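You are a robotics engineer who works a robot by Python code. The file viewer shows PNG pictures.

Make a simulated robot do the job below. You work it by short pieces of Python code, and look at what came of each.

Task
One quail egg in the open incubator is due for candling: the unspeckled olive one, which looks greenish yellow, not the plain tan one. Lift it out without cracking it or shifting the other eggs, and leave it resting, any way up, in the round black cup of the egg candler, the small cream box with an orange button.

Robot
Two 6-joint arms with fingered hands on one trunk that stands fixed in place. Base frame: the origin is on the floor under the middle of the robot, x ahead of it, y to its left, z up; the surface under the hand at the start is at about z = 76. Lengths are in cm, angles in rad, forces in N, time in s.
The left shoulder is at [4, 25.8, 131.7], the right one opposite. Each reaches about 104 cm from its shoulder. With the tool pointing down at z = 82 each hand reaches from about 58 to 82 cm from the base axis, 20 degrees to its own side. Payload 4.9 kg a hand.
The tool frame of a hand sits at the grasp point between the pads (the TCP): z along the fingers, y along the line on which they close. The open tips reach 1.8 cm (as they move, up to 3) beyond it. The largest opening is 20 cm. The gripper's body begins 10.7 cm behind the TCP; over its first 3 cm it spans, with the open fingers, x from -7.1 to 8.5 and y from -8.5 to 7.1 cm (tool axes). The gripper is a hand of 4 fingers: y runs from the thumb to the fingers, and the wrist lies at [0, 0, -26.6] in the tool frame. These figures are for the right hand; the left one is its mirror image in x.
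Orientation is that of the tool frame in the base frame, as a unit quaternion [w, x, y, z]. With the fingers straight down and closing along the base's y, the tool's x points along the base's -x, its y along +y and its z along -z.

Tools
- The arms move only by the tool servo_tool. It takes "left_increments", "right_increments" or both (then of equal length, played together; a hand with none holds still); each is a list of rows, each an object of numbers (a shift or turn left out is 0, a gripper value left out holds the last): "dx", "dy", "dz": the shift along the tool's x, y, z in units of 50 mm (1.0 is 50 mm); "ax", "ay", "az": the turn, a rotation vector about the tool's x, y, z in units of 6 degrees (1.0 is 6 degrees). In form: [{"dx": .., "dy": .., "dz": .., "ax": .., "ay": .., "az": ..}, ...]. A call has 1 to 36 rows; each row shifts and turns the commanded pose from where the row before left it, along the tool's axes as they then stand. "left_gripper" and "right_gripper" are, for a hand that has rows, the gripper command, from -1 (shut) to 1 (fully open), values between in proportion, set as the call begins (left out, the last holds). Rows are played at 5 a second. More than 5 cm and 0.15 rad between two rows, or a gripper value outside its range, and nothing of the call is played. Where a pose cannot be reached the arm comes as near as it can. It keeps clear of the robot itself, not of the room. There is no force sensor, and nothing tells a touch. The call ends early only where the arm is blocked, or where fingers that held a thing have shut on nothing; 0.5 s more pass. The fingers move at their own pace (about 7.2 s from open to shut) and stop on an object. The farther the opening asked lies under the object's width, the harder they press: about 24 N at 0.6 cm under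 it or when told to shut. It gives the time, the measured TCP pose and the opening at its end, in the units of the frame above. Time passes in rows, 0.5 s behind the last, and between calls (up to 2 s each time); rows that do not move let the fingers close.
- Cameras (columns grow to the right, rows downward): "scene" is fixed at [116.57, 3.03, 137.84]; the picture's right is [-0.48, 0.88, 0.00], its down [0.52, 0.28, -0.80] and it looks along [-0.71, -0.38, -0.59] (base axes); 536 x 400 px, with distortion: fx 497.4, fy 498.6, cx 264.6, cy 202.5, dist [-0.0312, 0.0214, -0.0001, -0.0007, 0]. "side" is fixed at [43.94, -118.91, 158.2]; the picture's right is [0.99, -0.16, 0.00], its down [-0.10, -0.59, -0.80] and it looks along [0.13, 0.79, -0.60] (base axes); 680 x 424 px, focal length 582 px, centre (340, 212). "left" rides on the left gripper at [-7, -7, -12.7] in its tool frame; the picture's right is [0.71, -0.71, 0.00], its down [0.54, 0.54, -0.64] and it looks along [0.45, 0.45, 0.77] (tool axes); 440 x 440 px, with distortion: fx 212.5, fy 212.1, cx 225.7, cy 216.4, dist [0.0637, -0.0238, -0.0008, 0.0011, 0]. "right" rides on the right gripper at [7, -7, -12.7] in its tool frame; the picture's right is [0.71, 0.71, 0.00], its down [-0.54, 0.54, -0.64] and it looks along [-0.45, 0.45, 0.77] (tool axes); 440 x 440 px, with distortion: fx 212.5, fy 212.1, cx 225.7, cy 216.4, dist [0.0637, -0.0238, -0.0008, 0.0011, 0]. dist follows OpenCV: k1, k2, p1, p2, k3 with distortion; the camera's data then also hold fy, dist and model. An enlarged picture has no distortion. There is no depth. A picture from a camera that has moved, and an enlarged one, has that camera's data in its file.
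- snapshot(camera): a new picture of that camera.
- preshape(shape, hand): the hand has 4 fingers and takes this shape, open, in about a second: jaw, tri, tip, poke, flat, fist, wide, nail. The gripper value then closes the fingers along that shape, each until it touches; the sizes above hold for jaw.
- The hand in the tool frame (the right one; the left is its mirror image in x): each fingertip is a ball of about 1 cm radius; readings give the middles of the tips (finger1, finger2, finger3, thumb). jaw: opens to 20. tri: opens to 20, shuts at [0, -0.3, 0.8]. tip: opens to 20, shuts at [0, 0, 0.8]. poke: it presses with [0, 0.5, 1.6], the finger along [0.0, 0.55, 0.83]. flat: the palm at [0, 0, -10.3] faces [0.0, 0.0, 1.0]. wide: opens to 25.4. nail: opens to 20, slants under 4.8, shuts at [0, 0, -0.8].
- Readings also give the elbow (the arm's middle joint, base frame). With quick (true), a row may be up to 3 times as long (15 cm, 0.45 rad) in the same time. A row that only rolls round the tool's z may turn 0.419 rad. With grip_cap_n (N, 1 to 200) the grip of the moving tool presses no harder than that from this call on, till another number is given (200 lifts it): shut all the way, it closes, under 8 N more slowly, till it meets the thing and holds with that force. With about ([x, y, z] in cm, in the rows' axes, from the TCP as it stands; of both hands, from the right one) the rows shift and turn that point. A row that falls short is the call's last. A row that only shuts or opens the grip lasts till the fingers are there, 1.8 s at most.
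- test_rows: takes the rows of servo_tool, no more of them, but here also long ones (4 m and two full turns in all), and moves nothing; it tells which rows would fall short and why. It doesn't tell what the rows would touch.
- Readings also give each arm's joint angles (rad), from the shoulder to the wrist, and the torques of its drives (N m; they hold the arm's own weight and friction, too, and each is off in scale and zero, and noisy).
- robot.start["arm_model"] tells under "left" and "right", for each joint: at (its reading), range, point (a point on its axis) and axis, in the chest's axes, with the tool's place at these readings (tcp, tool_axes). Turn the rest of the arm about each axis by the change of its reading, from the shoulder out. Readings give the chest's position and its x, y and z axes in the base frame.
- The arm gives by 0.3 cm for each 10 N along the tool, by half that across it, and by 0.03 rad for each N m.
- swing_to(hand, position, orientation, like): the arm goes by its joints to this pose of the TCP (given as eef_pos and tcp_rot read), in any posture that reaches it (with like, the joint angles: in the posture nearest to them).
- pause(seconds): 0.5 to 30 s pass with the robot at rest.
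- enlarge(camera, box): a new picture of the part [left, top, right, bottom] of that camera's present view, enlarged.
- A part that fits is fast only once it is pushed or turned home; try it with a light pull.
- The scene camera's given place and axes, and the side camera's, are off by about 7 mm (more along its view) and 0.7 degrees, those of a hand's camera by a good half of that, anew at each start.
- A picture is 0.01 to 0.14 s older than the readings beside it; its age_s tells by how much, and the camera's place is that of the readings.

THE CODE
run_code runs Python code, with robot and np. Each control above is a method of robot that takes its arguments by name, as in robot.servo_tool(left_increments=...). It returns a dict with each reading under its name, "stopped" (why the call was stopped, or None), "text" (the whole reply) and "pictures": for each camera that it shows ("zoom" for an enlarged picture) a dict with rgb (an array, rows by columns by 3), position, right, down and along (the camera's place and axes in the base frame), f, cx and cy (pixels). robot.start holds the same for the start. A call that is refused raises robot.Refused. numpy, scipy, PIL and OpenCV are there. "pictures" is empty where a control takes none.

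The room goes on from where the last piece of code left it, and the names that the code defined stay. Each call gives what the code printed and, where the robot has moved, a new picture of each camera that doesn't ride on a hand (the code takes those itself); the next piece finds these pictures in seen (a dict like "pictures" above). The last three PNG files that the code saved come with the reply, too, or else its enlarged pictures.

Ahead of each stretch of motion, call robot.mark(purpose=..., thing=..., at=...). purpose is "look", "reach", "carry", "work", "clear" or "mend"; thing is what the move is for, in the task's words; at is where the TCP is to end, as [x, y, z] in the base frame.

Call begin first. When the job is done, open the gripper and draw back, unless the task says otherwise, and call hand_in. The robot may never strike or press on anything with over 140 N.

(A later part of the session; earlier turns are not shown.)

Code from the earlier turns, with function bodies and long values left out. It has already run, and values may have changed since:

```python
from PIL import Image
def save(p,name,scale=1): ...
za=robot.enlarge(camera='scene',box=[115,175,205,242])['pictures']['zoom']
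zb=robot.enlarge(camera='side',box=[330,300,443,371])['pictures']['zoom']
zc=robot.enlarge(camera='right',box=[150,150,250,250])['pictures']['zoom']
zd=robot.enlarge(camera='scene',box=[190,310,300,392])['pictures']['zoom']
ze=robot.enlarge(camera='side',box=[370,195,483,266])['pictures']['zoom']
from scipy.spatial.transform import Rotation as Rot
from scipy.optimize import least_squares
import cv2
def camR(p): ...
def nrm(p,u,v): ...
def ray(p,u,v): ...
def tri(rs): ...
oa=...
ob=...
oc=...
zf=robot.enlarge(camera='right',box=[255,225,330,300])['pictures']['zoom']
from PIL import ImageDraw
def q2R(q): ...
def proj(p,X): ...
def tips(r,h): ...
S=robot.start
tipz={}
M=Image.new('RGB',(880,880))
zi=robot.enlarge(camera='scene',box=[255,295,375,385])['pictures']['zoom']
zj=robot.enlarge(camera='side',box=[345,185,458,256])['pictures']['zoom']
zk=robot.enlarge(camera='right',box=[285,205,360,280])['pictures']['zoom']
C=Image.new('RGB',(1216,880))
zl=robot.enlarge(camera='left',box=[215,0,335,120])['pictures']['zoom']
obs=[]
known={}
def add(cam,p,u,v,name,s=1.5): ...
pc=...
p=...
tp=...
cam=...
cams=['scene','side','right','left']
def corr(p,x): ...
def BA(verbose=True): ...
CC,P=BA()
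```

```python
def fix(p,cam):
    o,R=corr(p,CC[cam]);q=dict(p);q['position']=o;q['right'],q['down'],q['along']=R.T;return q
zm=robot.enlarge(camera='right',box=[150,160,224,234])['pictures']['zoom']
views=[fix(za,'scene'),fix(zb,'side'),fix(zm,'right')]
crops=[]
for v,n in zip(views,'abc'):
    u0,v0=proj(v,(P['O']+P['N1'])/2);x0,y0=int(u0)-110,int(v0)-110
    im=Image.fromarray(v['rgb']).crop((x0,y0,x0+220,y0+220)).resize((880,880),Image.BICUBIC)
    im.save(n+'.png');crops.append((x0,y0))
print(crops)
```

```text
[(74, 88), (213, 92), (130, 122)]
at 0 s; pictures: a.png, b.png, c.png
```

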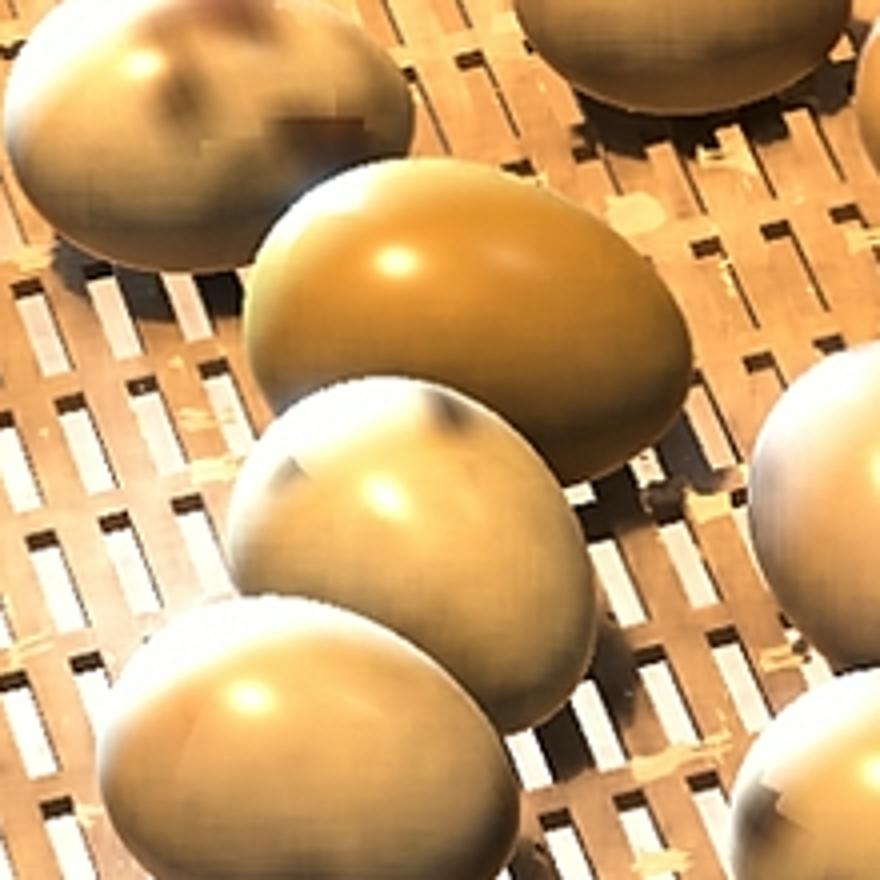

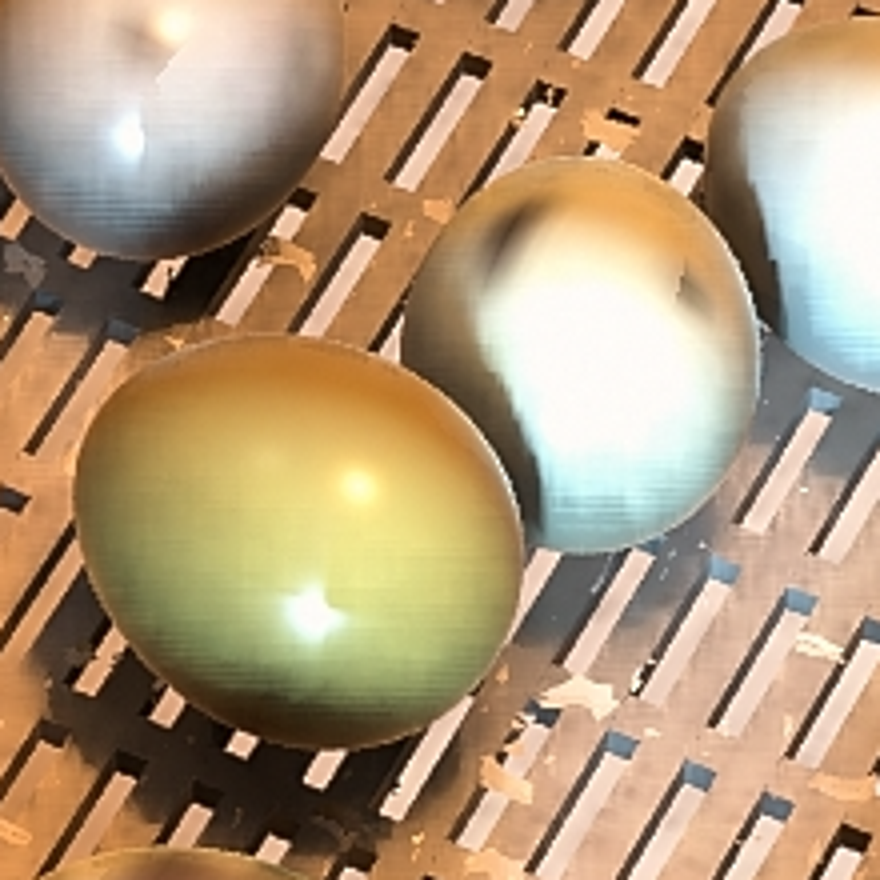

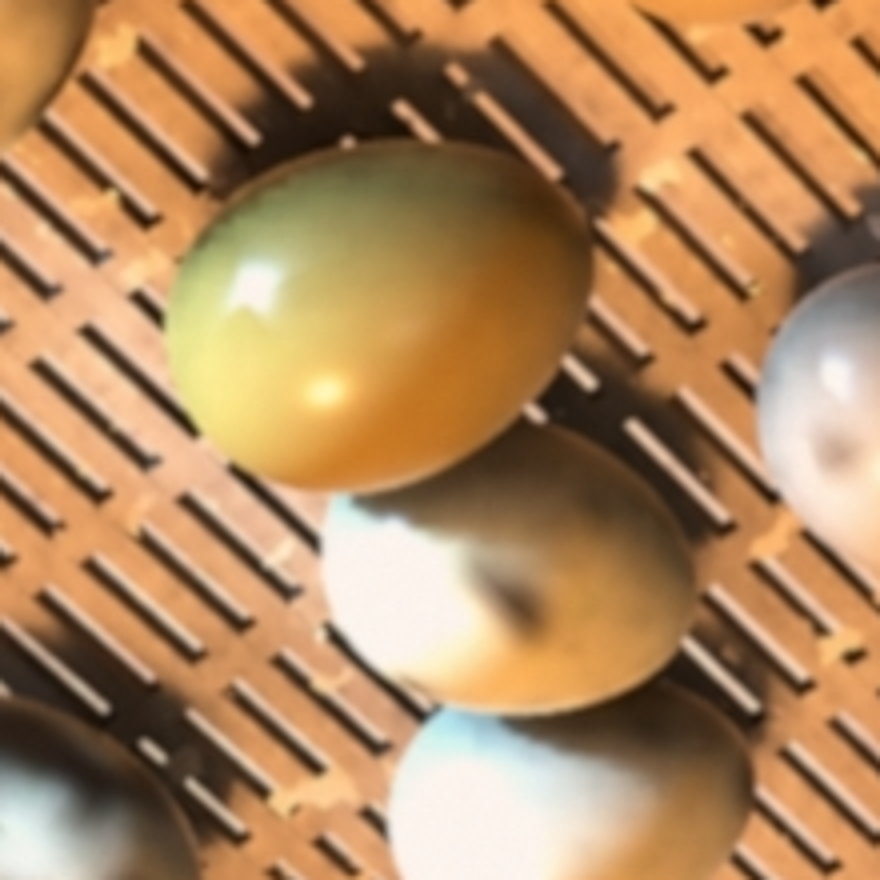

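```python
cont={'O':[[(245,315),(260,250),(305,195),(360,166),(430,157),(510,174),(580,207),(645,260),(682,315),(693,365),(680,410),(640,452),(580,481),(272,408),(253,365)],
 [(74,485),(88,425),(130,377),(200,343),(270,334),(350,346),(430,382),(490,445),(520,520),(522,590),(495,665),(440,720),(345,749),(260,736),(180,692),(115,620),(85,555)],
 [(165,325),(180,260),(235,192),(320,150),(410,139),(500,150),(560,190),(593,260),(580,325),(535,400),(470,453),(400,483),(330,491),(260,478),(200,432),(173,380)]],
 'N1':[[(228,530),(245,460),(290,408),(345,381),(395,376),(460,394),(530,445),(575,515),(596,590),(590,660),(560,710),(515,733),(238,585)],
 [(403,335),(420,265),(470,198),(520,167),(575,156),(640,170),(700,215),(745,290),(759,365),(745,440),(705,500),(650,540),(590,553),(540,548)],
 [(322,555),(332,505),(560,426),(630,468),(675,525),(697,595),(680,650),(620,695),(530,716),(440,703),(370,660),(335,610)]]}
def eggpts(x,n=40,m=48):
    c=x[:3];a,b,yaw,pit,k=x[3:]
    t=np.linspace(0,np.pi,n)[:,None];ph=np.linspace(0,2*np.pi,m,endpoint=False)[None]
    s=np.cos(t);r=b*np.sin(t)*(1-k*s)
    L=np.stack([a*s+0*ph,r*np.cos(ph),r*np.sin(ph)],-1).reshape(-1,3)
    return c+L@Rot.from_euler('ZY',[yaw,pit]).as_matrix().T
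def projN(p,X):
    c=(X-p['position'])@camR(p);return c[:,:2]/c[:,2:]*p['f']+[p['cx'],p['cy']]
from scipy.spatial import ConvexHull
EG={}
for k in cont:
    def f(x):
        X=eggpts(x);r=[]
        for v,cr,pts in zip(views,crops,cont[k]):
            h=ConvexHull(projN(v,X)).equations
            q=np.array(pts)/4+cr
            r.append((q@h[:,:2].T+h[:,2]).max(1))
        return np.concatenate(r)
    s=least_squares(f,np.r_[P[k],1.7,1.3,2.0 if k=='O' else 1.4,0,0.1],diff_step=1e-4)
    EG[k]=s.x;print(k,s.x[:5].round(2),np.degrees(s.x[5:7]).round(1),s.x[7].round(2),np.std(s.fun),eggpts(s.x)[:,2].min())
def ortho(p,z,x0,x1,y0,y1,res=40):
    xs=np.arange(x0,x1,1/res);ys=np.arange(y1,y0,-1/res)
    G=np.stack(list(np.meshgrid(xs,ys))+[np.full((len(ys),len(xs)),z)],-1)
    uv=projN(p,G.reshape(-1,3)).reshape(len(ys),len(xs),2).astype(np.float32)
    return cv2.remap(np.asarray(p['rgb']),uv[...,0]-.5,uv[...,1]-.5,cv2.INTER_CUBIC)
ims=[ortho(v,82.4,53,69,-63,-47,28) for v in views]
Image.fromarray(np.hstack(ims)).save('a.png')
```

```text
O [ 60.55 -55.11  82.48   1.81   1.37] [121.5  18.5] 0.11 0.5835773357076972 81.1074589692291
N1 [ 63.01 -53.58  82.3    1.69   1.26] [75.  16.9] 0.12 0.5886520123015145 81.03729911640126
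at 0 s; pictures: a.png
```

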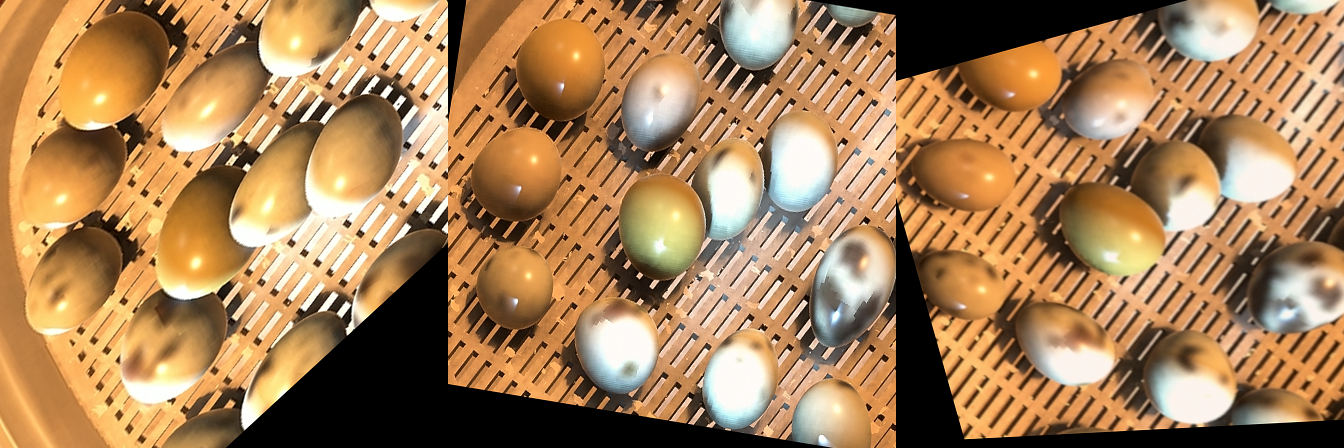

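```python
def zoomat(cam,X,base=None,w=None):
    p=fix(base or S['pictures'][cam],cam);H,W=p['rgb'].shape[:2]
    u,v=proj(p,X);w=w or W/6;hh=w*H/W
    l=min(max(u-w/2,0),W-w);t=min(max(v-hh/2,0),H-hh)
    return robot.enlarge(camera=cam,box=[int(l),int(t),int(l+w),int(t+hh)])['pictures']['zoom']
NB={}
for k in ('P','B2','W2'):
    M=Image.new('RGB',(3*450,450));NB[k]=[]
    for i,cam in enumerate(('scene','side','right')):
        v=fix(zoomat(cam,P[k]),cam);u0,v0=proj(v,P[k]);x0,y0=int(u0)-75,int(v0)-75
        M.paste(Image.fromarray(v['rgb']).crop((x0,y0,x0+150,y0+150)).resize((450,450),Image.BICUBIC),(450*i,0))
        NB[k].append((v,(x0-150*i,y0)))
    M.save(k+'.png')
```

```text
at 0 s; pictures: P.png, B2.png, W2.png
```

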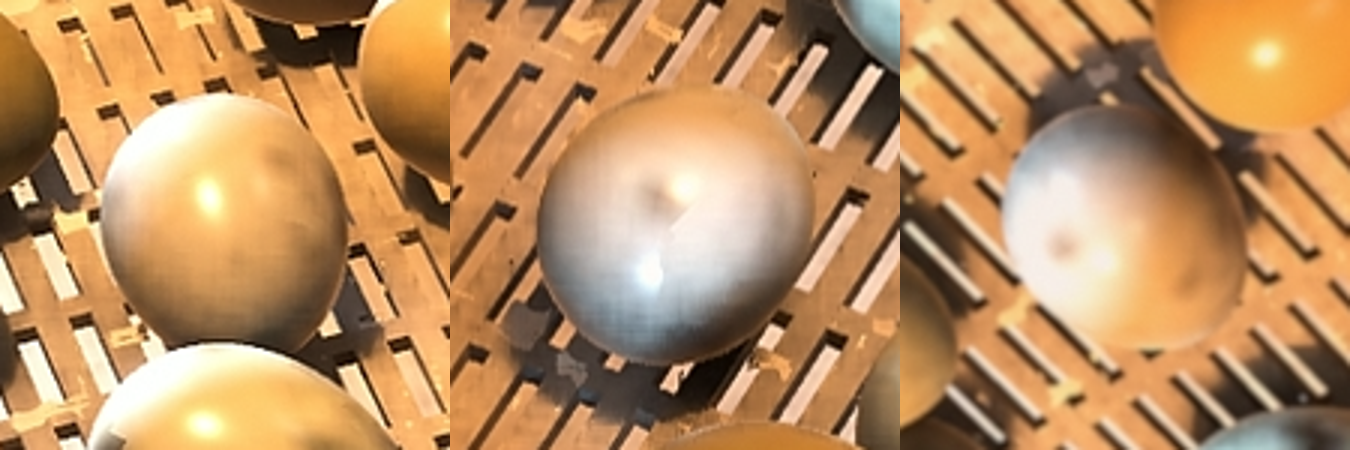

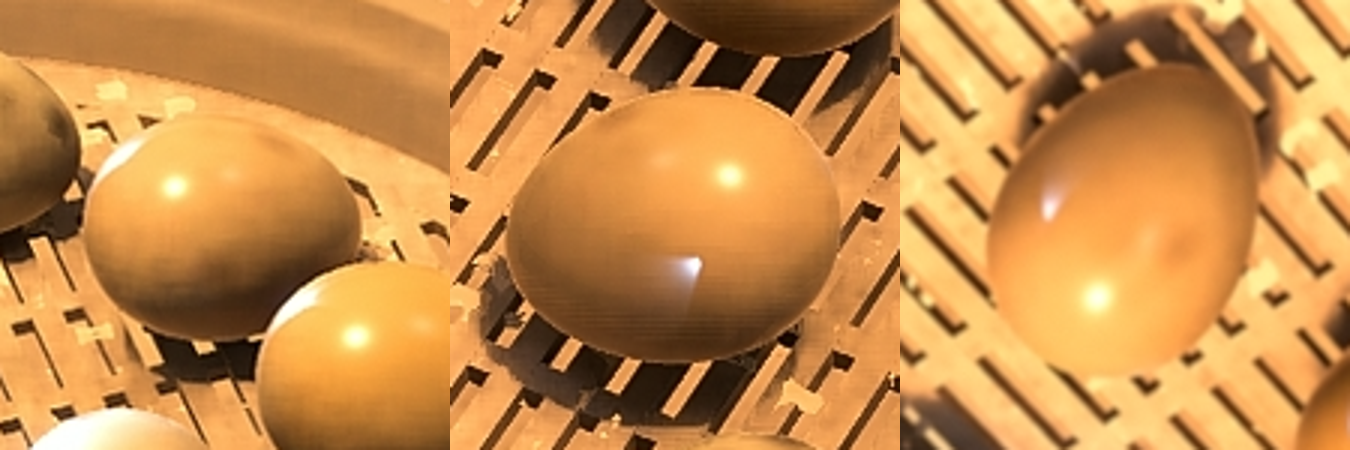

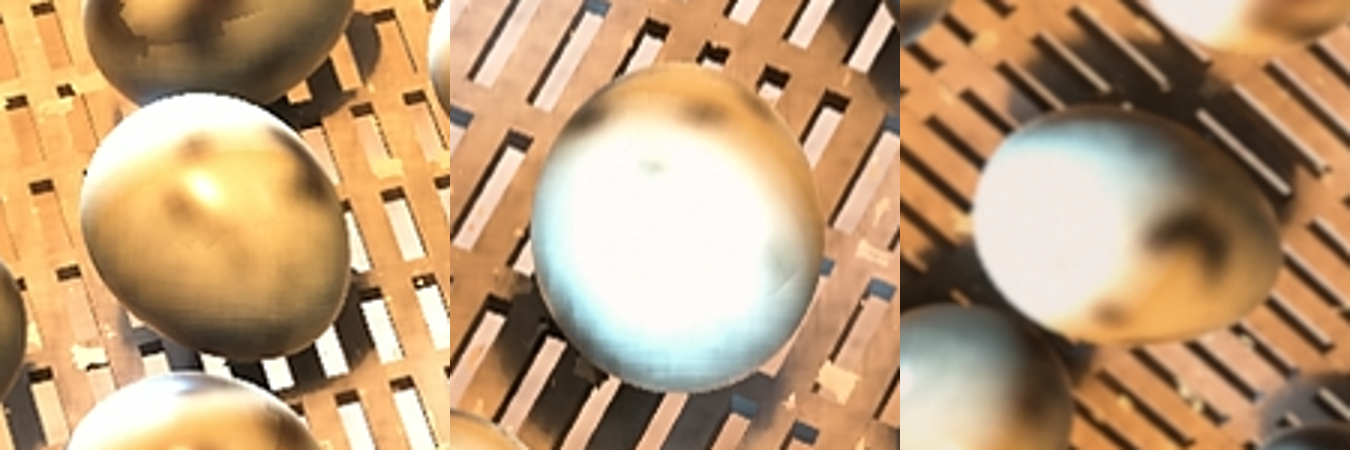

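```python
c2={'P':[[(101,215),(115,160),(160,110),(220,94),(280,110),(325,160),(347,230),(335,295),(300,348),(165,340),(118,285)],
 [(538,235),(560,165),(620,108),(700,85),(770,105),(805,155),(814,210),(795,280),(740,338),(660,363),(590,343),(550,295)],
 [(1003,210),(1020,150),(1060,115),(1110,103),(1170,122),(1220,175),(1247,250),(1230,315),(1160,349),(1090,332),(1030,280)]],
 'B2':[[(84,225),(100,170),(150,125),(215,113),(280,128),(335,170),(361,220),(350,260),(260,335),(205,341),(140,322),(98,280)],
 [(506,245),(525,185),(580,128),(640,97),(710,87),(780,110),(825,160),(840,225),(820,295),(765,345),(690,363),(600,348),(535,305)],
 [(988,260),(1005,190),(1055,120),(1120,75),(1180,63),(1235,95),(1258,170),(1248,260),(1205,340),(1120,376),(1050,362),(1003,315)]],
 'W2':[[(80,210),(98,148),(145,104),(200,93),(265,110),(320,165),(348,240),(343,305),(310,345),(255,360),(185,345),(120,302),(88,255)],
 [(531,235),(545,165),(590,98),(640,67),(685,62),(740,80),(795,145),(824,240),(808,320),(760,372),(685,392),(610,372),(550,310)],
 [(972,210),(990,155),(1040,115),(1105,104),(1180,120),(1245,170),(1281,250),(1260,305),(1205,337),(1135,345),(1055,328),(995,280)]]}
for k,y in (('P',.9),('B2',2.8),('W2',1.2)):
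    def f(x):
        X=eggpts(x);r=[]
        for (v,cr),pts in zip(NB[k],c2[k]):
            h=ConvexHull(projN(v,X)).equations;q=np.array(pts)/3+cr
            r.append((q@h[:,:2].T+h[:,2]).max(1))
        return np.concatenate(r)
    s=least_squares(f,np.r_[P[k],1.7,1.3,y,0.3,0.1],diff_step=1e-4)
    EG[k]=s.x;print(k,s.x[:5].round(2),np.degrees(s.x[5:7]).round(1),s.x[7].round(2),np.std(s.fun).round(2),eggpts(s.x)[:,2].min())
EG['W1']=np.r_[P['W1'],1.75,1.33,np.radians(135),.3,.11]
EG['T']=np.r_[P['T'],1.75,1.33,np.radians(150),.3,.11]
EG['B3']=np.r_[P['B3'],1.55,1.18,np.radians(145),.3,.11]
EG['D']=np.r_[P['D'],1.85,1.4,np.radians(250),.3,.11]
from scipy.spatial import cKDTree
TR={k:cKDTree(eggpts(x,120,120)) for k,x in EG.items()}
O=EG['O'][:3]
for dz in (0,0.25):
  for gap in (4.2,4.6):
    for ang in (121,126,130,134,138,142,146):
        u=np.array([np.cos(np.radians(ang)),np.sin(np.radians(ang)),0]);out=[]
        for sg in (1,-1):
            c=O+[0,0,dz]+sg*u*(gap/2+1)
            d={k:t.query(c)[0]-1 for k,t in TR.items()}
            out.append(' '.join(f'{k}:{v:.2f}' for k,v in sorted(d.items(),key=lambda a:a[1])[:3]))
        print(dz,gap,ang,out)
def hit(p,u,v,z):
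    o,d=ray(p,u,v);return o+d*(z-o[2])/d[2]
zcup=fix(zoomat('scene',P['cup']),'scene');u0,v0=proj(zcup,P['cup']);x0,y0=int(u0)-110,int(v0)-110
im=Image.fromarray(zcup['rgb']).crop((x0,y0,x0+220,y0+220)).point(lambda a:255*(a/255)**0.55).resize((880,880),Image.BICUBIC)
d=ImageDraw.Draw(im)
for r,z,col in ((2.1,80.47,'lime'),(1.75,80.47,'red'),(1.75,79.4,'cyan')):
    for t in np.linspace(0,6.28,40):
        u,v=(proj(zcup,[80.72+r*np.cos(t),-24.07+r*np.sin(t),z])-[x0,y0])*4;d.ellipse([u-2,v-2,u+2,v+2],fill=col)
im.save('a.png')
sc=fix(S['pictures']['scene'],'scene');sd=fix(S['pictures']['side'],'side');rt=fix(S['pictures']['right'],'right')
print('water cup rim',tri([ray(sc,148.5,161),ray(sd,312,396),ray(rt,136,108)]))
```

```text
P [ 60.67 -50.48  82.27   1.64   1.23] [48.2 11.7] 0.09 0.58 81.04506601307425
B2 [ 55.39 -53.16  82.3    1.65   1.26] [161.5  24.5] 0.18 0.58 81.04755932552276
W2 [ 63.5  -60.44  82.34   1.69   1.3 ] [74.  15.3] 0.1 0.93 81.04643586210621
0 4.2 121 ['P:-0.02 O:0.36 T:0.90', 'O:0.32 W2:0.58 W1:1.05']
0 4.2 126 ['P:0.25 O:0.36 B2:0.80', 'O:0.33 W2:0.58 W1:1.32']
0 4.2 130 ['O:0.37 P:0.46 B2:0.61', 'O:0.33 W2:0.62 N1:1.27']
0 4.2 134 ['O:0.39 B2:0.43 P:0.68', 'O:0.34 W2:0.69 N1:1.11']
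0 4.2 138 ['B2:0.26 O:0.41 P:0.89', 'O:0.35 W2:0.79 N1:0.95']
0 4.2 142 ['B2:0.11 O:0.43 P:1.11', 'O:0.36 N1:0.78 W2:0.91']
0 4.2 146 ['B2:-0.02 O:0.46 P:1.32', 'O:0.38 N1:0.62 W2:1.05']
0 4.6 121 ['P:-0.07 O:0.56 T:0.70', 'W2:0.38 O:0.52 W1:1.05']
0 4.6 126 ['P:0.21 O:0.56 B2:0.73', 'W2:0.39 O:0.53 W1:1.34']
0 4.6 130 ['P:0.44 B2:0.52 O:0.57', 'W2:0.43 O:0.53 N1:1.41']
0 4.6 134 ['B2:0.31 O:0.59 P:0.67', 'W2:0.51 O:0.54 N1:1.25']
0 4.6 138 ['B2:0.13 O:0.60 P:0.90', 'O:0.55 W2:0.62 N1:1.08']
0 4.6 142 ['B2:-0.04 O:0.63 P:1.13', 'O:0.56 W2:0.75 N1:0.92']
0 4.6 146 ['B2:-0.18 O:0.65 T:1.33', 'O:0.58 N1:0.75 W2:0.91']
0.25 4.2 121 ['P:0.01 O:0.40 T:0.91', 'O:0.32 W2:0.61 W1:1.06']
0.25 4.2 126 ['P:0.27 O:0.41 B2:0.81', 'O:0.32 W2:0.62 W1:1.33']
0.25 4.2 130 ['O:0.42 P:0.48 B2:0.62', 'O:0.33 W2:0.66 N1:1.28']
0.25 4.2 134 ['O:0.43 B2:0.44 P:0.70', 'O:0.33 W2:0.73 N1:1.12']
0.25 4.2 138 ['B2:0.27 O:0.45 P:0.91', 'O:0.34 W2:0.83 N1:0.96']
0.25 4.2 142 ['B2:0.13 O:0.47 P:1.12', 'O:0.36 N1:0.80 W2:0.95']
0.25 4.2 146 ['B2:0.00 O:0.49 P:1.34', 'O:0.37 N1:0.63 W2:1.09']
0.25 4.6 121 ['P:-0.04 O:0.60 T:0.71', 'W2:0.42 O:0.52 W1:1.07']
0.25 4.6 126 ['P:0.24 O:0.60 B2:0.74', 'W2:0.43 O:0.52 W1:1.35']
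0.25 4.6 130 ['P:0.47 B2:0.53 O:0.61', 'W2:0.48 O:0.53 N1:1.42']
0.25 4.6 134 ['B2:0.33 O:0.62 P:0.69', 'O:0.53 W2:0.55 N1:1.26']
0.25 4.6 138 ['B2:0.14 O:0.64 P:0.92', 'O:0.54 W2:0.66 N1:1.10']
0.25 4.6 142 ['B2:-0.02 O:0.66 P:1.15', 'O:0.56 W2:0.80 N1:0.93']
0.25 4.6 146 ['B2:-0.17 O:0.69 T:1.34', 'O:0.57 N1:0.76 W2:0.95']
water cup rim (array([ 47.99878971, -64.93053305,  82.62374952]), [0.15, 0.31, 0.39])
at 0 s; pictures: a.png
```

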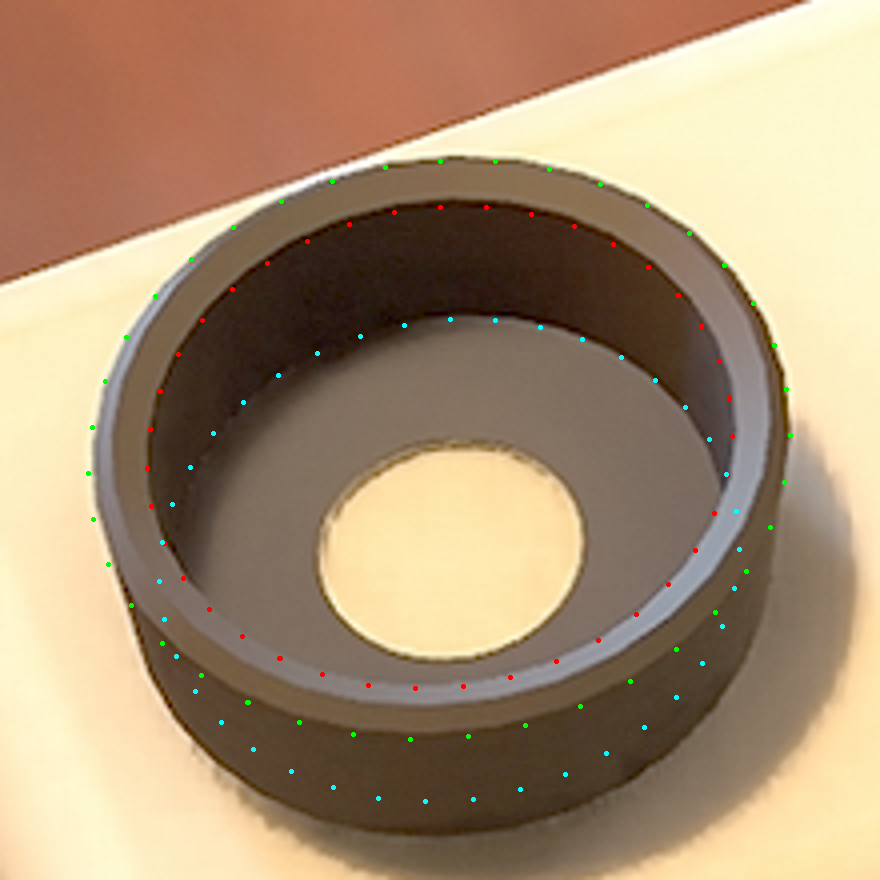

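```python
def Rdown(ang,lean=0):
    a=np.radians(ang);y=np.array([np.cos(a),np.sin(a),0]);z=np.array([0,0,-1.]);R=np.array([np.cross(y,z),y,z]).T
    return R@Rot.from_rotvec([0,-np.radians(lean),0]).as_matrix()
def rows_from(p0,R0,poses):
    rows=[]
    for p,R in poses:
        d=R0.T@(np.array(p)-p0)/5;w=np.degrees(Rot.from_matrix(R0.T@R).as_rotvec())/6
        rows.append(dict(zip(('dx','dy','dz','ax','ay','az'),[float(v) for v in np.r_[d,w]])));p0,R0=np.array(p,float),R
    return rows
p0=np.array(S['right_eef_pos']);R0=q2R(S['right_tcp_rot'])
print(Rdown(90,12)[:,2])
for ang,lean in ((131,0),(95,0),(95,6),(95,9),(95,12),(110,10),(110,13),(131,12),(131,16)):
    r=robot.test_rows(right_increments=rows_from(p0,R0,[([60.55,-55.11,90],Rdown(131)),([60.55,-55.11,83.3],Rdown(131)),([60.55,-55.11,90],Rdown(131)),([80.6,-24.07,88],Rdown(ang,lean)),([80.6,-24.07,81.7],Rdown(ang,lean))]))
    print(ang,lean,r['text'])
```

```text
[ 2.07911691e-01 -1.27309193e-17 -9.78147601e-01]
131 0 right hand would fall short: row 2, 4, 5 (row 2: joint 1, 2 at its end (1 is at the shoulder); short by 2.9 cm and 0.0 rad; no clear posture reaches the last pose from here; it does with the tool turned by [-0.035, -0.524, 0.0] rad about the base axes)
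right fingertips at the last pose, as now bent (base frame): [[72.3, -31.3, 80.8], [73.4, -15.9, 80.8], [88.8, -17.0, 80.8], [87.8, -32.4, 80.8]]
95 0 right hand would fall short: row 2, 4, 5 (row 2: joint 1, 2 at its end (1 is at the shoulder); short by 2.9 cm and 0.0 rad; no clear posture reaches the last pose from here; it does with the tool turned by [0.052, -0.524, 0.0] rad about the base axes)
right fingertips at the last pose, as now bent (base frame): [[69.7, -25.1, 80.8], [79.6, -13.3, 80.8], [91.4, -23.2, 80.8], [81.5, -35.1, 80.8]]
95 6 right hand would fall short: row 2, 4, 5 (row 2: joint 1, 2 at its end (1 is at the shoulder); short by 2.9 cm and 0.0 rad; another posture of the arm reaches the last pose)
right fingertips at the last pose, as now bent (base frame): [[69.8, -25.1, 79.7], [79.7, -13.3, 80.8], [91.4, -23.2, 81.9], [81.6, -35.1, 80.8]]
95 9 right hand would fall short: row 2, 4, 5 (row 2: joint 1, 2 at its end (1 is at the shoulder); short by 2.9 cm and 0.0 rad; another posture of the arm reaches the last pose)
right fingertips at the last pose, as now bent (base frame): [[70.0, -25.1, 79.1], [79.7, -13.3, 80.8], [91.4, -23.2, 82.5], [81.6, -35.1, 80.8]]
95 12 right hand would fall short: row 2, 4, 5 (row 2: joint 1, 2 at its end (1 is at the shoulder); short by 2.9 cm and 0.0 rad; another posture of the arm reaches the last pose)
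right fingertips at the last pose, as now bent (base frame): [[70.1, -25.0, 78.6], [79.8, -13.3, 80.8], [91.4, -23.2, 83.1], [81.7, -35.1, 80.8]]
110 10 right hand would fall short: row 2, 4, 5 (row 2: joint 1, 2 at its end (1 is at the shoulder); short by 2.9 cm and 0.0 rad; another posture of the arm reaches the last pose)
right fingertips at the last pose, as now bent (base frame): [[70.6, -27.7, 78.9], [77.0, -13.8, 80.8], [90.8, -20.4, 82.7], [84.5, -34.4, 80.8]]
110 13 right hand would fall short: row 2, 4, 5 (row 2: joint 1, 2 at its end (1 is at the shoulder); short by 2.9 cm and 0.0 rad; another posture of the arm reaches the last pose)
right fingertips at the last pose, as now bent (base frame): [[70.7, -27.7, 78.4], [77.0, -13.8, 80.8], [90.7, -20.4, 83.3], [84.5, -34.4, 80.8]]
131 12 right hand would fall short: row 2, 4, 5 (row 2: joint 1, 2 at its end (1 is at the shoulder); short by 2.9 cm and 0.0 rad; another posture of the arm reaches the last pose)
right fingertips at the last pose, as now bent (base frame): [[72.6, -31.0, 78.6], [73.5, -15.8, 80.8], [88.7, -17.0, 83.1], [87.9, -32.3, 80.8]]
131 16 right hand would fall short: row 2, 4, 5 (row 2: joint 1, 2 at its end (1 is at the shoulder); short by 2.9 cm and 0.0 rad; another posture of the arm reaches the last pose)
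right fingertips at the last pose, as now bent (base frame): [[72.8, -30.9, 77.8], [73.6, -15.8, 80.8], [88.6, -17.1, 83.8], [87.9, -32.3, 80.8]]
at 0 s; pictures: scene, side
```

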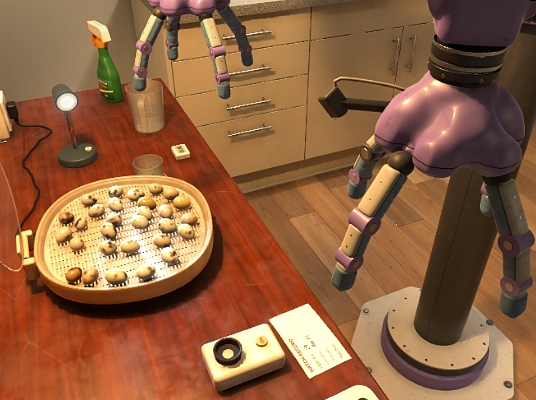

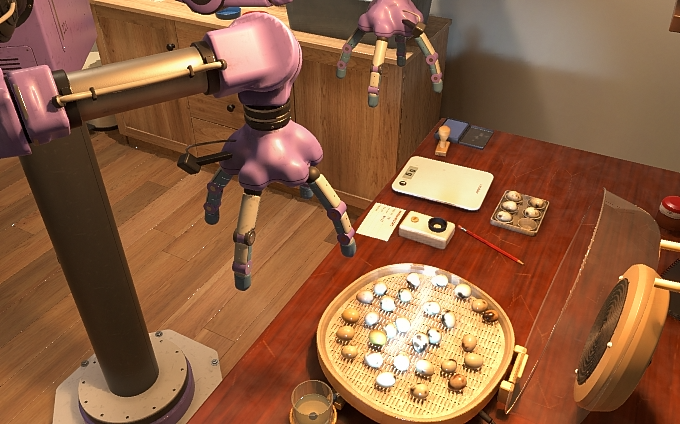

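```python
AM=S['arm_model'];chest=np.array([0,0,131.7])
def fk(h,q,full=False):
    m=AM[h];R=np.eye(3);t=np.zeros(3);pts=[]
    for i in range(7):
        a=np.array(m['axis'][i]);p=np.array(m['point'][i]);pts.append(R@p+t+chest)
        if i==2: continue
        Ri=Rot.from_rotvec(a/np.linalg.norm(a)*(q[i]-m['at'][i])).as_matrix()
        t=t+R@(p-Ri@p);R=R@Ri
    out=(R@np.array(m['tcp'])+t+chest,R@np.array(m['tool_axes']).T)
    return out+(pts,) if full else out
idx=[0,1,3,4,5,6]
def ik(h,p,R,q0,bounded=False):
    def f(x):
        q=np.zeros(7);q[idx]=x;pp,RR=fk(h,q);return np.r_[pp-p,30*Rot.from_matrix(R.T@RR).as_rotvec()]
    s=least_squares(f,np.array(q0)[idx],method='lm',max_nfev=300);q=np.zeros(7);q[idx]=s.x
    return q,np.linalg.norm(s.fun)
def inlim(h,q):
    r=np.array(AM[h]['range']);return np.all((q>=r[:,0]-1e-6)&(q<=r[:,1]+1e-6))
rng=np.random.default_rng(0)
def allik(h,p,R,n=25):
    r=np.array(AM[h]['range']);sol=[]
    for _ in range(n):
        q,e=ik(h,np.array(p),R,rng.uniform(r[:,0],r[:,1]));q=(q+np.pi)%(2*np.pi)-np.pi
        if e<.05 and inlim(h,q) and not any(np.abs(q-s).max()<.05 for s in sol): sol.append(q)
    return sol
for nm,p,R in (('start',p0,R0),('above',[60.55,-55.11,90],Rdown(131)),('egg',[60.55,-55.11,83.3],Rdown(131)),('egg l-6',[60.55,-55.11,83.3],Rdown(131,-6)),('egg l10',[60.55,-55.11,83.3],Rdown(131,10)),('egg l20',[60.55,-55.11,83.3],Rdown(131,20)),('cup',[80.6,-24.07,81.7],Rdown(95,10)),('cup',[80.6,-24.07,81.7],Rdown(131,15)),('cup',[80.6,-24.07,81.7],Rdown(131,25))):
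    print(nm)
    for q in allik('right',p,R): print('   ',q.round(2),fk('right',q,True)[2][3].round(1))
```

```text
start
    [ 0.03  1.52  0.    1.94 -2.26  1.98  1.8 ] [  7.3 -63.1 129.8]
    [-0.04  1.62  0.    1.94 -2.11  1.84  1.87] [  7.3 -63.1 133.6]
    [-0.03  1.61  0.    1.94  2.19 -1.85 -0.1 ] [  7.3 -63.1 133.2]
    [ 0.03  1.53  0.    1.94  2.18 -1.97 -0.04] [  7.3 -63.1 130.1]
above
    [-1.06  2.53  0.    1.29 -0.65  0.87  0.4 ] [ 32.4 -47.1 143.7]
    [ 0.54  0.61  0.    1.3   2.77  2.4  -0.22] [ 22.6 -47.1 107.1]
    [ 0.54  0.61  0.    1.3   1.45 -2.4  -1.54] [ 22.6 -47.1 107.1]
egg
    [ 0.5   0.56  0.    1.2   1.26 -2.18 -1.72] [ 22.  -45.8 105.6]
egg l-6
    [ 0.56  0.51  0.    1.14  1.17 -2.28 -1.68] [ 24.1 -43.9 105.7]
    [ 0.56  0.51  0.    1.14  2.66  2.28 -0.19] [ 24.1 -43.9 105.7]
egg l10
    [ 0.4   0.67  0.    1.27  1.4  -1.98 -1.81] [ 18.4 -48.9 105.9]
egg l20
    [ 0.29  0.76  0.    1.3  -2.68  1.74  0.13] [ 14.9 -51.6 106.9]
    [ 0.29  0.76  0.    1.3   1.54 -1.74 -1.94] [ 14.9 -51.6 106.9]
cup
    [ 0.96 -0.02  0.    0.57  0.48 -1.62 -1.16] [ 36.4 -25.1 112.9]
    [ 0.96 -0.02  0.    0.57  2.66  1.61  1.02] [ 36.4 -25.1 112.9]
cup
    [ 0.93  0.04  0.    0.61  0.68 -1.61 -1.86] [ 35.8 -27.3 111.9]
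cup
    [ 0.77  0.08  0.    0.84  0.83 -1.55 -1.92] [ 32.3 -29.  107.4]
at 0 s; pictures: none, as the robot has not moved
```

```python
q0=np.array(S['right_joint angles'])
for nm,p,qs in (('egg',[60.55,-55.11,83.3],[0.29,0.76,0,1.3,-2.68,1.74,0.13]),('cup',[80.6,-24.07,81.7],[0.96,-0.02,0,0.57,2.66-6.283,1.61,1.02])):
    for ang in ((131,) if nm=='egg' else (110,131,145,160,175)):
        for lean in (0,10,15,20,25,30,35,40):
            q,e=ik('right',np.array(p),Rdown(ang,lean),qs)
            if e<.05: print(nm,ang,lean,q.round(2),inlim('right',q))
for tgt in ([60.55,-55.11,90],[60.55,-55.11,98],[55,-54,100]):
  q1,e=ik('right',np.array(tgt),Rdown(131),[0.54,0.61,0,1.3,1.45,-2.4,-1.54]);print(tgt,q1.round(2),e)
  for t in np.linspace(0,1,11):
    p,R,pts=fk('right',q0+(q1-q0)*t,True);d=np.array(tgt)-p0;s=np.clip((p-p0)@d/(d@d),0,1)
    print(round(t,1),p.round(1),R[:,2].round(2),pts[3].round(1),np.linalg.norm(p-p0-s*d).round(1))
```

```text
egg 131 0 [ 0.5   0.56  0.    1.2  -3.41  2.18 -0.11] False
egg 131 10 [ 0.4   0.67  0.    1.27 -3.04  1.98  0.03] False
egg 131 15 [ 0.35  0.72  0.    1.29 -2.86  1.86  0.09] True
egg 131 20 [ 0.29  0.76  0.    1.3  -2.68  1.74  0.13] True
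egg 131 25 [ 0.24  0.81  0.    1.31 -2.5   1.63  0.15] True
egg 131 30 [ 0.19  0.84  0.    1.31 -2.33  1.51  0.16] True
egg 131 35 [ 0.15  0.87  0.    1.3  -2.17  1.41  0.13] True
egg 131 40 [ 0.11  0.89  0.    1.28 -2.01  1.32  0.09] True
cup 110 10 [ 0.98 -0.    0.    0.53 -3.56  1.61  0.74] False
cup 110 15 [ 0.85  0.01  0.    0.74 -3.52  1.61  0.73] False
cup 110 20 [ 0.76  0.02  0.    0.88 -3.47  1.57  0.73] False
cup 110 25 [ 0.69  0.03  0.    0.99 -3.39  1.51  0.75] False
cup 110 30 [ 0.62  0.05  0.    1.07 -3.31  1.43  0.77] False
cup 110 35 [ 0.56  0.06  0.    1.14 -3.23  1.33  0.78] False
cup 110 40 [ 0.5   0.07  0.    1.19 -3.14  1.23  0.8 ] False
cup 131 10 [ 1.06  0.02  0.    0.39 -3.48  1.57  0.35] False
cup 131 15 [ 0.93  0.04  0.    0.61 -3.42  1.61  0.32] False
cup 131 20 [ 0.84  0.06  0.    0.74 -3.33  1.59  0.31] False
cup 131 25 [ 0.77  0.08  0.    0.84 -3.23  1.55  0.31] False
cup 131 30 [ 0.71  0.11  0.    0.91 -3.11  1.49  0.3 ] False
cup 131 35 [ 0.66  0.13  0.    0.96 -2.99  1.43  0.3 ] False
cup 131 40 [ 0.62  0.15  0.    0.99 -2.87  1.35  0.28] False
cup 145 15 [ 1.03  0.05  0.    0.43 -3.35  1.57  0.06] False
cup 145 20 [ 0.94  0.08  0.    0.57 -3.26  1.59  0.03] False
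cup 145 25 [ 0.88  0.11  0.    0.65 -3.15  1.57  0.01] False
cup 145 30 [ 0.83  0.13  0.    0.7  -3.04  1.54 -0.02] False
cup 145 35 [ 0.79  0.16  0.    0.74 -2.91  1.5  -0.04] False
cup 145 40 [ 0.76  0.18  0.    0.75 -2.78  1.46 -0.07] True
[60.55, -55.11, 90] [ 0.54  0.61  0.    1.3   1.45 -2.4  -1.54] 8.564670381452679e-14
0.0 [ 45.5 -51.8 105. ] [-0. -0. -1.] [  7.3 -63.1 131.3] 0.1
0.1 [ 54.3 -45.  107.5] [ 0.3   0.34 -0.89] [  7.5 -62.9 127.9] 10.7
0.2 [ 63.  -41.  115.3] [ 0.6   0.57 -0.56] [  8.1 -62.4 124.6] 22.6
0.3 [ 70.  -43.3 125.6] [ 0.82  0.55 -0.13] [  9.  -61.5 121.5] 33.0
0.4 [ 74.2 -52.3 133. ] [0.94 0.26 0.2 ] [ 10.3 -60.3 118.5] 40.1
0.5 [ 75.6 -64.4 133.3] [ 0.95 -0.16  0.28] [ 11.9 -58.8 115.8] 43.0
0.6 [ 74.7 -74.  125.5] [ 0.85 -0.52  0.06] [ 13.7 -57.  113.3] 40.9
0.7 [ 72.3 -76.9 113.1] [ 0.69 -0.64 -0.34] [ 15.7 -54.9 111.2] 33.5
0.8 [ 68.7 -72.5 101.1] [ 0.48 -0.51 -0.72] [ 17.9 -52.5 109.5] 22.1
0.9 [ 64.5 -63.8  93.2] [ 0.24 -0.24 -0.94] [ 20.2 -49.9 108.1] 10.1
1.0 [ 60.5 -55.1  90. ] [-0. -0. -1.] [ 22.6 -47.1 107.1] 0.0
[60.55, -55.11, 98] [ 0.63  0.64  0.    1.36  1.76 -2.74 -1.24] 3.573742703355922e-14
0.0 [ 45.5 -51.8 105. ] [-0. -0. -1.] [  7.3 -63.1 131.3] 0.1
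0.1 [ 54.9 -44.3 108.4] [ 0.32  0.36 -0.87] [  7.5 -62.9 128.1] 11.2
0.2 [ 63.8 -40.1 118. ] [ 0.63  0.59 -0.5 ] [  8.2 -62.4 125. ] 23.8
0.3 [ 70.5 -43.3 129.9] [ 0.85  0.53 -0.04] [  9.2 -61.6 122. ] 34.8
0.4 [ 74.  -53.8 137.7] [0.94 0.18 0.29] [ 10.6 -60.5 119.2] 41.6
0.5 [ 74.7 -66.5 136.7] [ 0.92 -0.28  0.29] [ 12.4 -59.1 116.7] 42.7
0.6 [ 73.4 -75.  127.5] [ 0.81 -0.58 -0.02] [ 14.4 -57.4 114.5] 37.8
0.7 [ 70.8 -75.5 114.9] [ 0.64 -0.61 -0.46] [ 16.7 -55.5 112.6] 28.4
0.8 [ 67.2 -69.5 104.7] [ 0.43 -0.42 -0.8 ] [ 19.1 -53.3 111.2] 17.2
0.9 [ 63.1 -61.3  99.4] [ 0.19 -0.16 -0.97] [ 21.6 -50.8 110.1] 6.9
1.0 [ 60.6 -55.1  98. ] [-0. -0. -1.] [ 24.2 -48.2 109.5] 0.0
[55, -54, 100] [ 0.47  0.79  0.    1.6   2.1  -2.86 -0.97] 3.214289508997455e-14
0.0 [ 45.5 -51.8 105. ] [-0. -0. -1.] [  7.3 -63.1 131.3] 0.1
0.1 [ 54.1 -42.9 108.2] [ 0.3   0.38 -0.87] [  7.4 -63.  128.6] 12.0
0.2 [ 62.3 -37.3 117.8] [ 0.59  0.63 -0.5 ] [  7.9 -62.6 125.9] 24.9
0.3 [ 68.8 -39.6 129.7] [ 0.82  0.57 -0.04] [  8.5 -62.  123.4] 35.4
0.4 [ 72.8 -49.5 137. ] [0.94 0.23 0.25] [  9.4 -61.3 120.9] 41.2
0.5 [ 74.  -61.5 135.4] [ 0.95 -0.21  0.22] [ 10.6 -60.3 118.5] 40.9
0.6 [ 72.6 -69.2 125.9] [ 0.86 -0.49 -0.12] [ 11.9 -59.1 116.4] 34.8
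0.7 [ 68.9 -69.3 114. ] [ 0.68 -0.5  -0.54] [ 13.4 -57.7 114.4] 24.9
0.8 [ 63.4 -63.9 105.1] [ 0.43 -0.31 -0.85] [ 15.1 -56.1 112.7] 14.0
0.9 [ 57.9 -57.8 101. ] [ 0.17 -0.11 -0.98] [ 16.9 -54.4 111.1] 4.9
1.0 [ 55. -54. 100.] [-0. -0. -1.] [ 18.8 -52.4 109.9] 0.0
at 0 s; pictures: none, as the robot has not moved
```

```python
zt=76.17
for n,uv in dict(lampbase=(77,157),bottle=(112,98),beaker=(149,126)).items(): print(n,hit(sc,*uv,zt).round(1))
def overxy(p,u,v,xy):
    o,d=ray(p,u,v);t=(np.array(xy)-o[:2])@d[:2]/(d[:2]@d[:2]);return o+t*d
print('lamp head ray',[hit(sc,66,100,z).round(1) for z in (90,95,100,105)],[proj(sd,hit(sc,66,100,z)).round() for z in (90,95,100,105)])
print('bottle top',overxy(sc,97,21,hit(sc,112,98,zt)[:2]).round(1))
print('beaker top',overxy(sc,145,87,hit(sc,149,126,zt)[:2]).round(1))
print('hinge',tri([ray(sc,27,250),ray(sd,517,368),ray(rt,131,252)]))
z1=robot.enlarge(camera='side',box=[440,160,680,424])['pictures']['zoom'];save(z1,'a.png',2)
z2=robot.enlarge(camera='scene',box=[0,0,270,300])['pictures']['zoom'];save(z2,'b.png',2)
z3=robot.enlarge(camera='right',box=[60,220,240,400])['pictures']['zoom'];save(z3,'c.png',2)
```

```text
lampbase [ 46.9 -90.1  76.2]
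bottle [  16.1 -107.2   76.2]
beaker [ 25.4 -84.9  76.2]
lamp head ray [array([ 44.4, -91.9,  90. ]), array([ 51.8, -82.2,  95. ]), array([ 59.3, -72.5, 100. ]), array([ 66.8, -62.8, 105. ])] [array([305., 573.]), array([357., 453.]), array([402., 351.]), array([441., 264.])]
bottle top [  16.  -107.1   99.3]
beaker top [ 25.  -84.5  87.4]
hinge (array([ 80.95767511, -65.19493201,  82.65553497]), [0.42, 0.19, 0.47])
at 0 s; pictures: a.png, b.png, c.png
```

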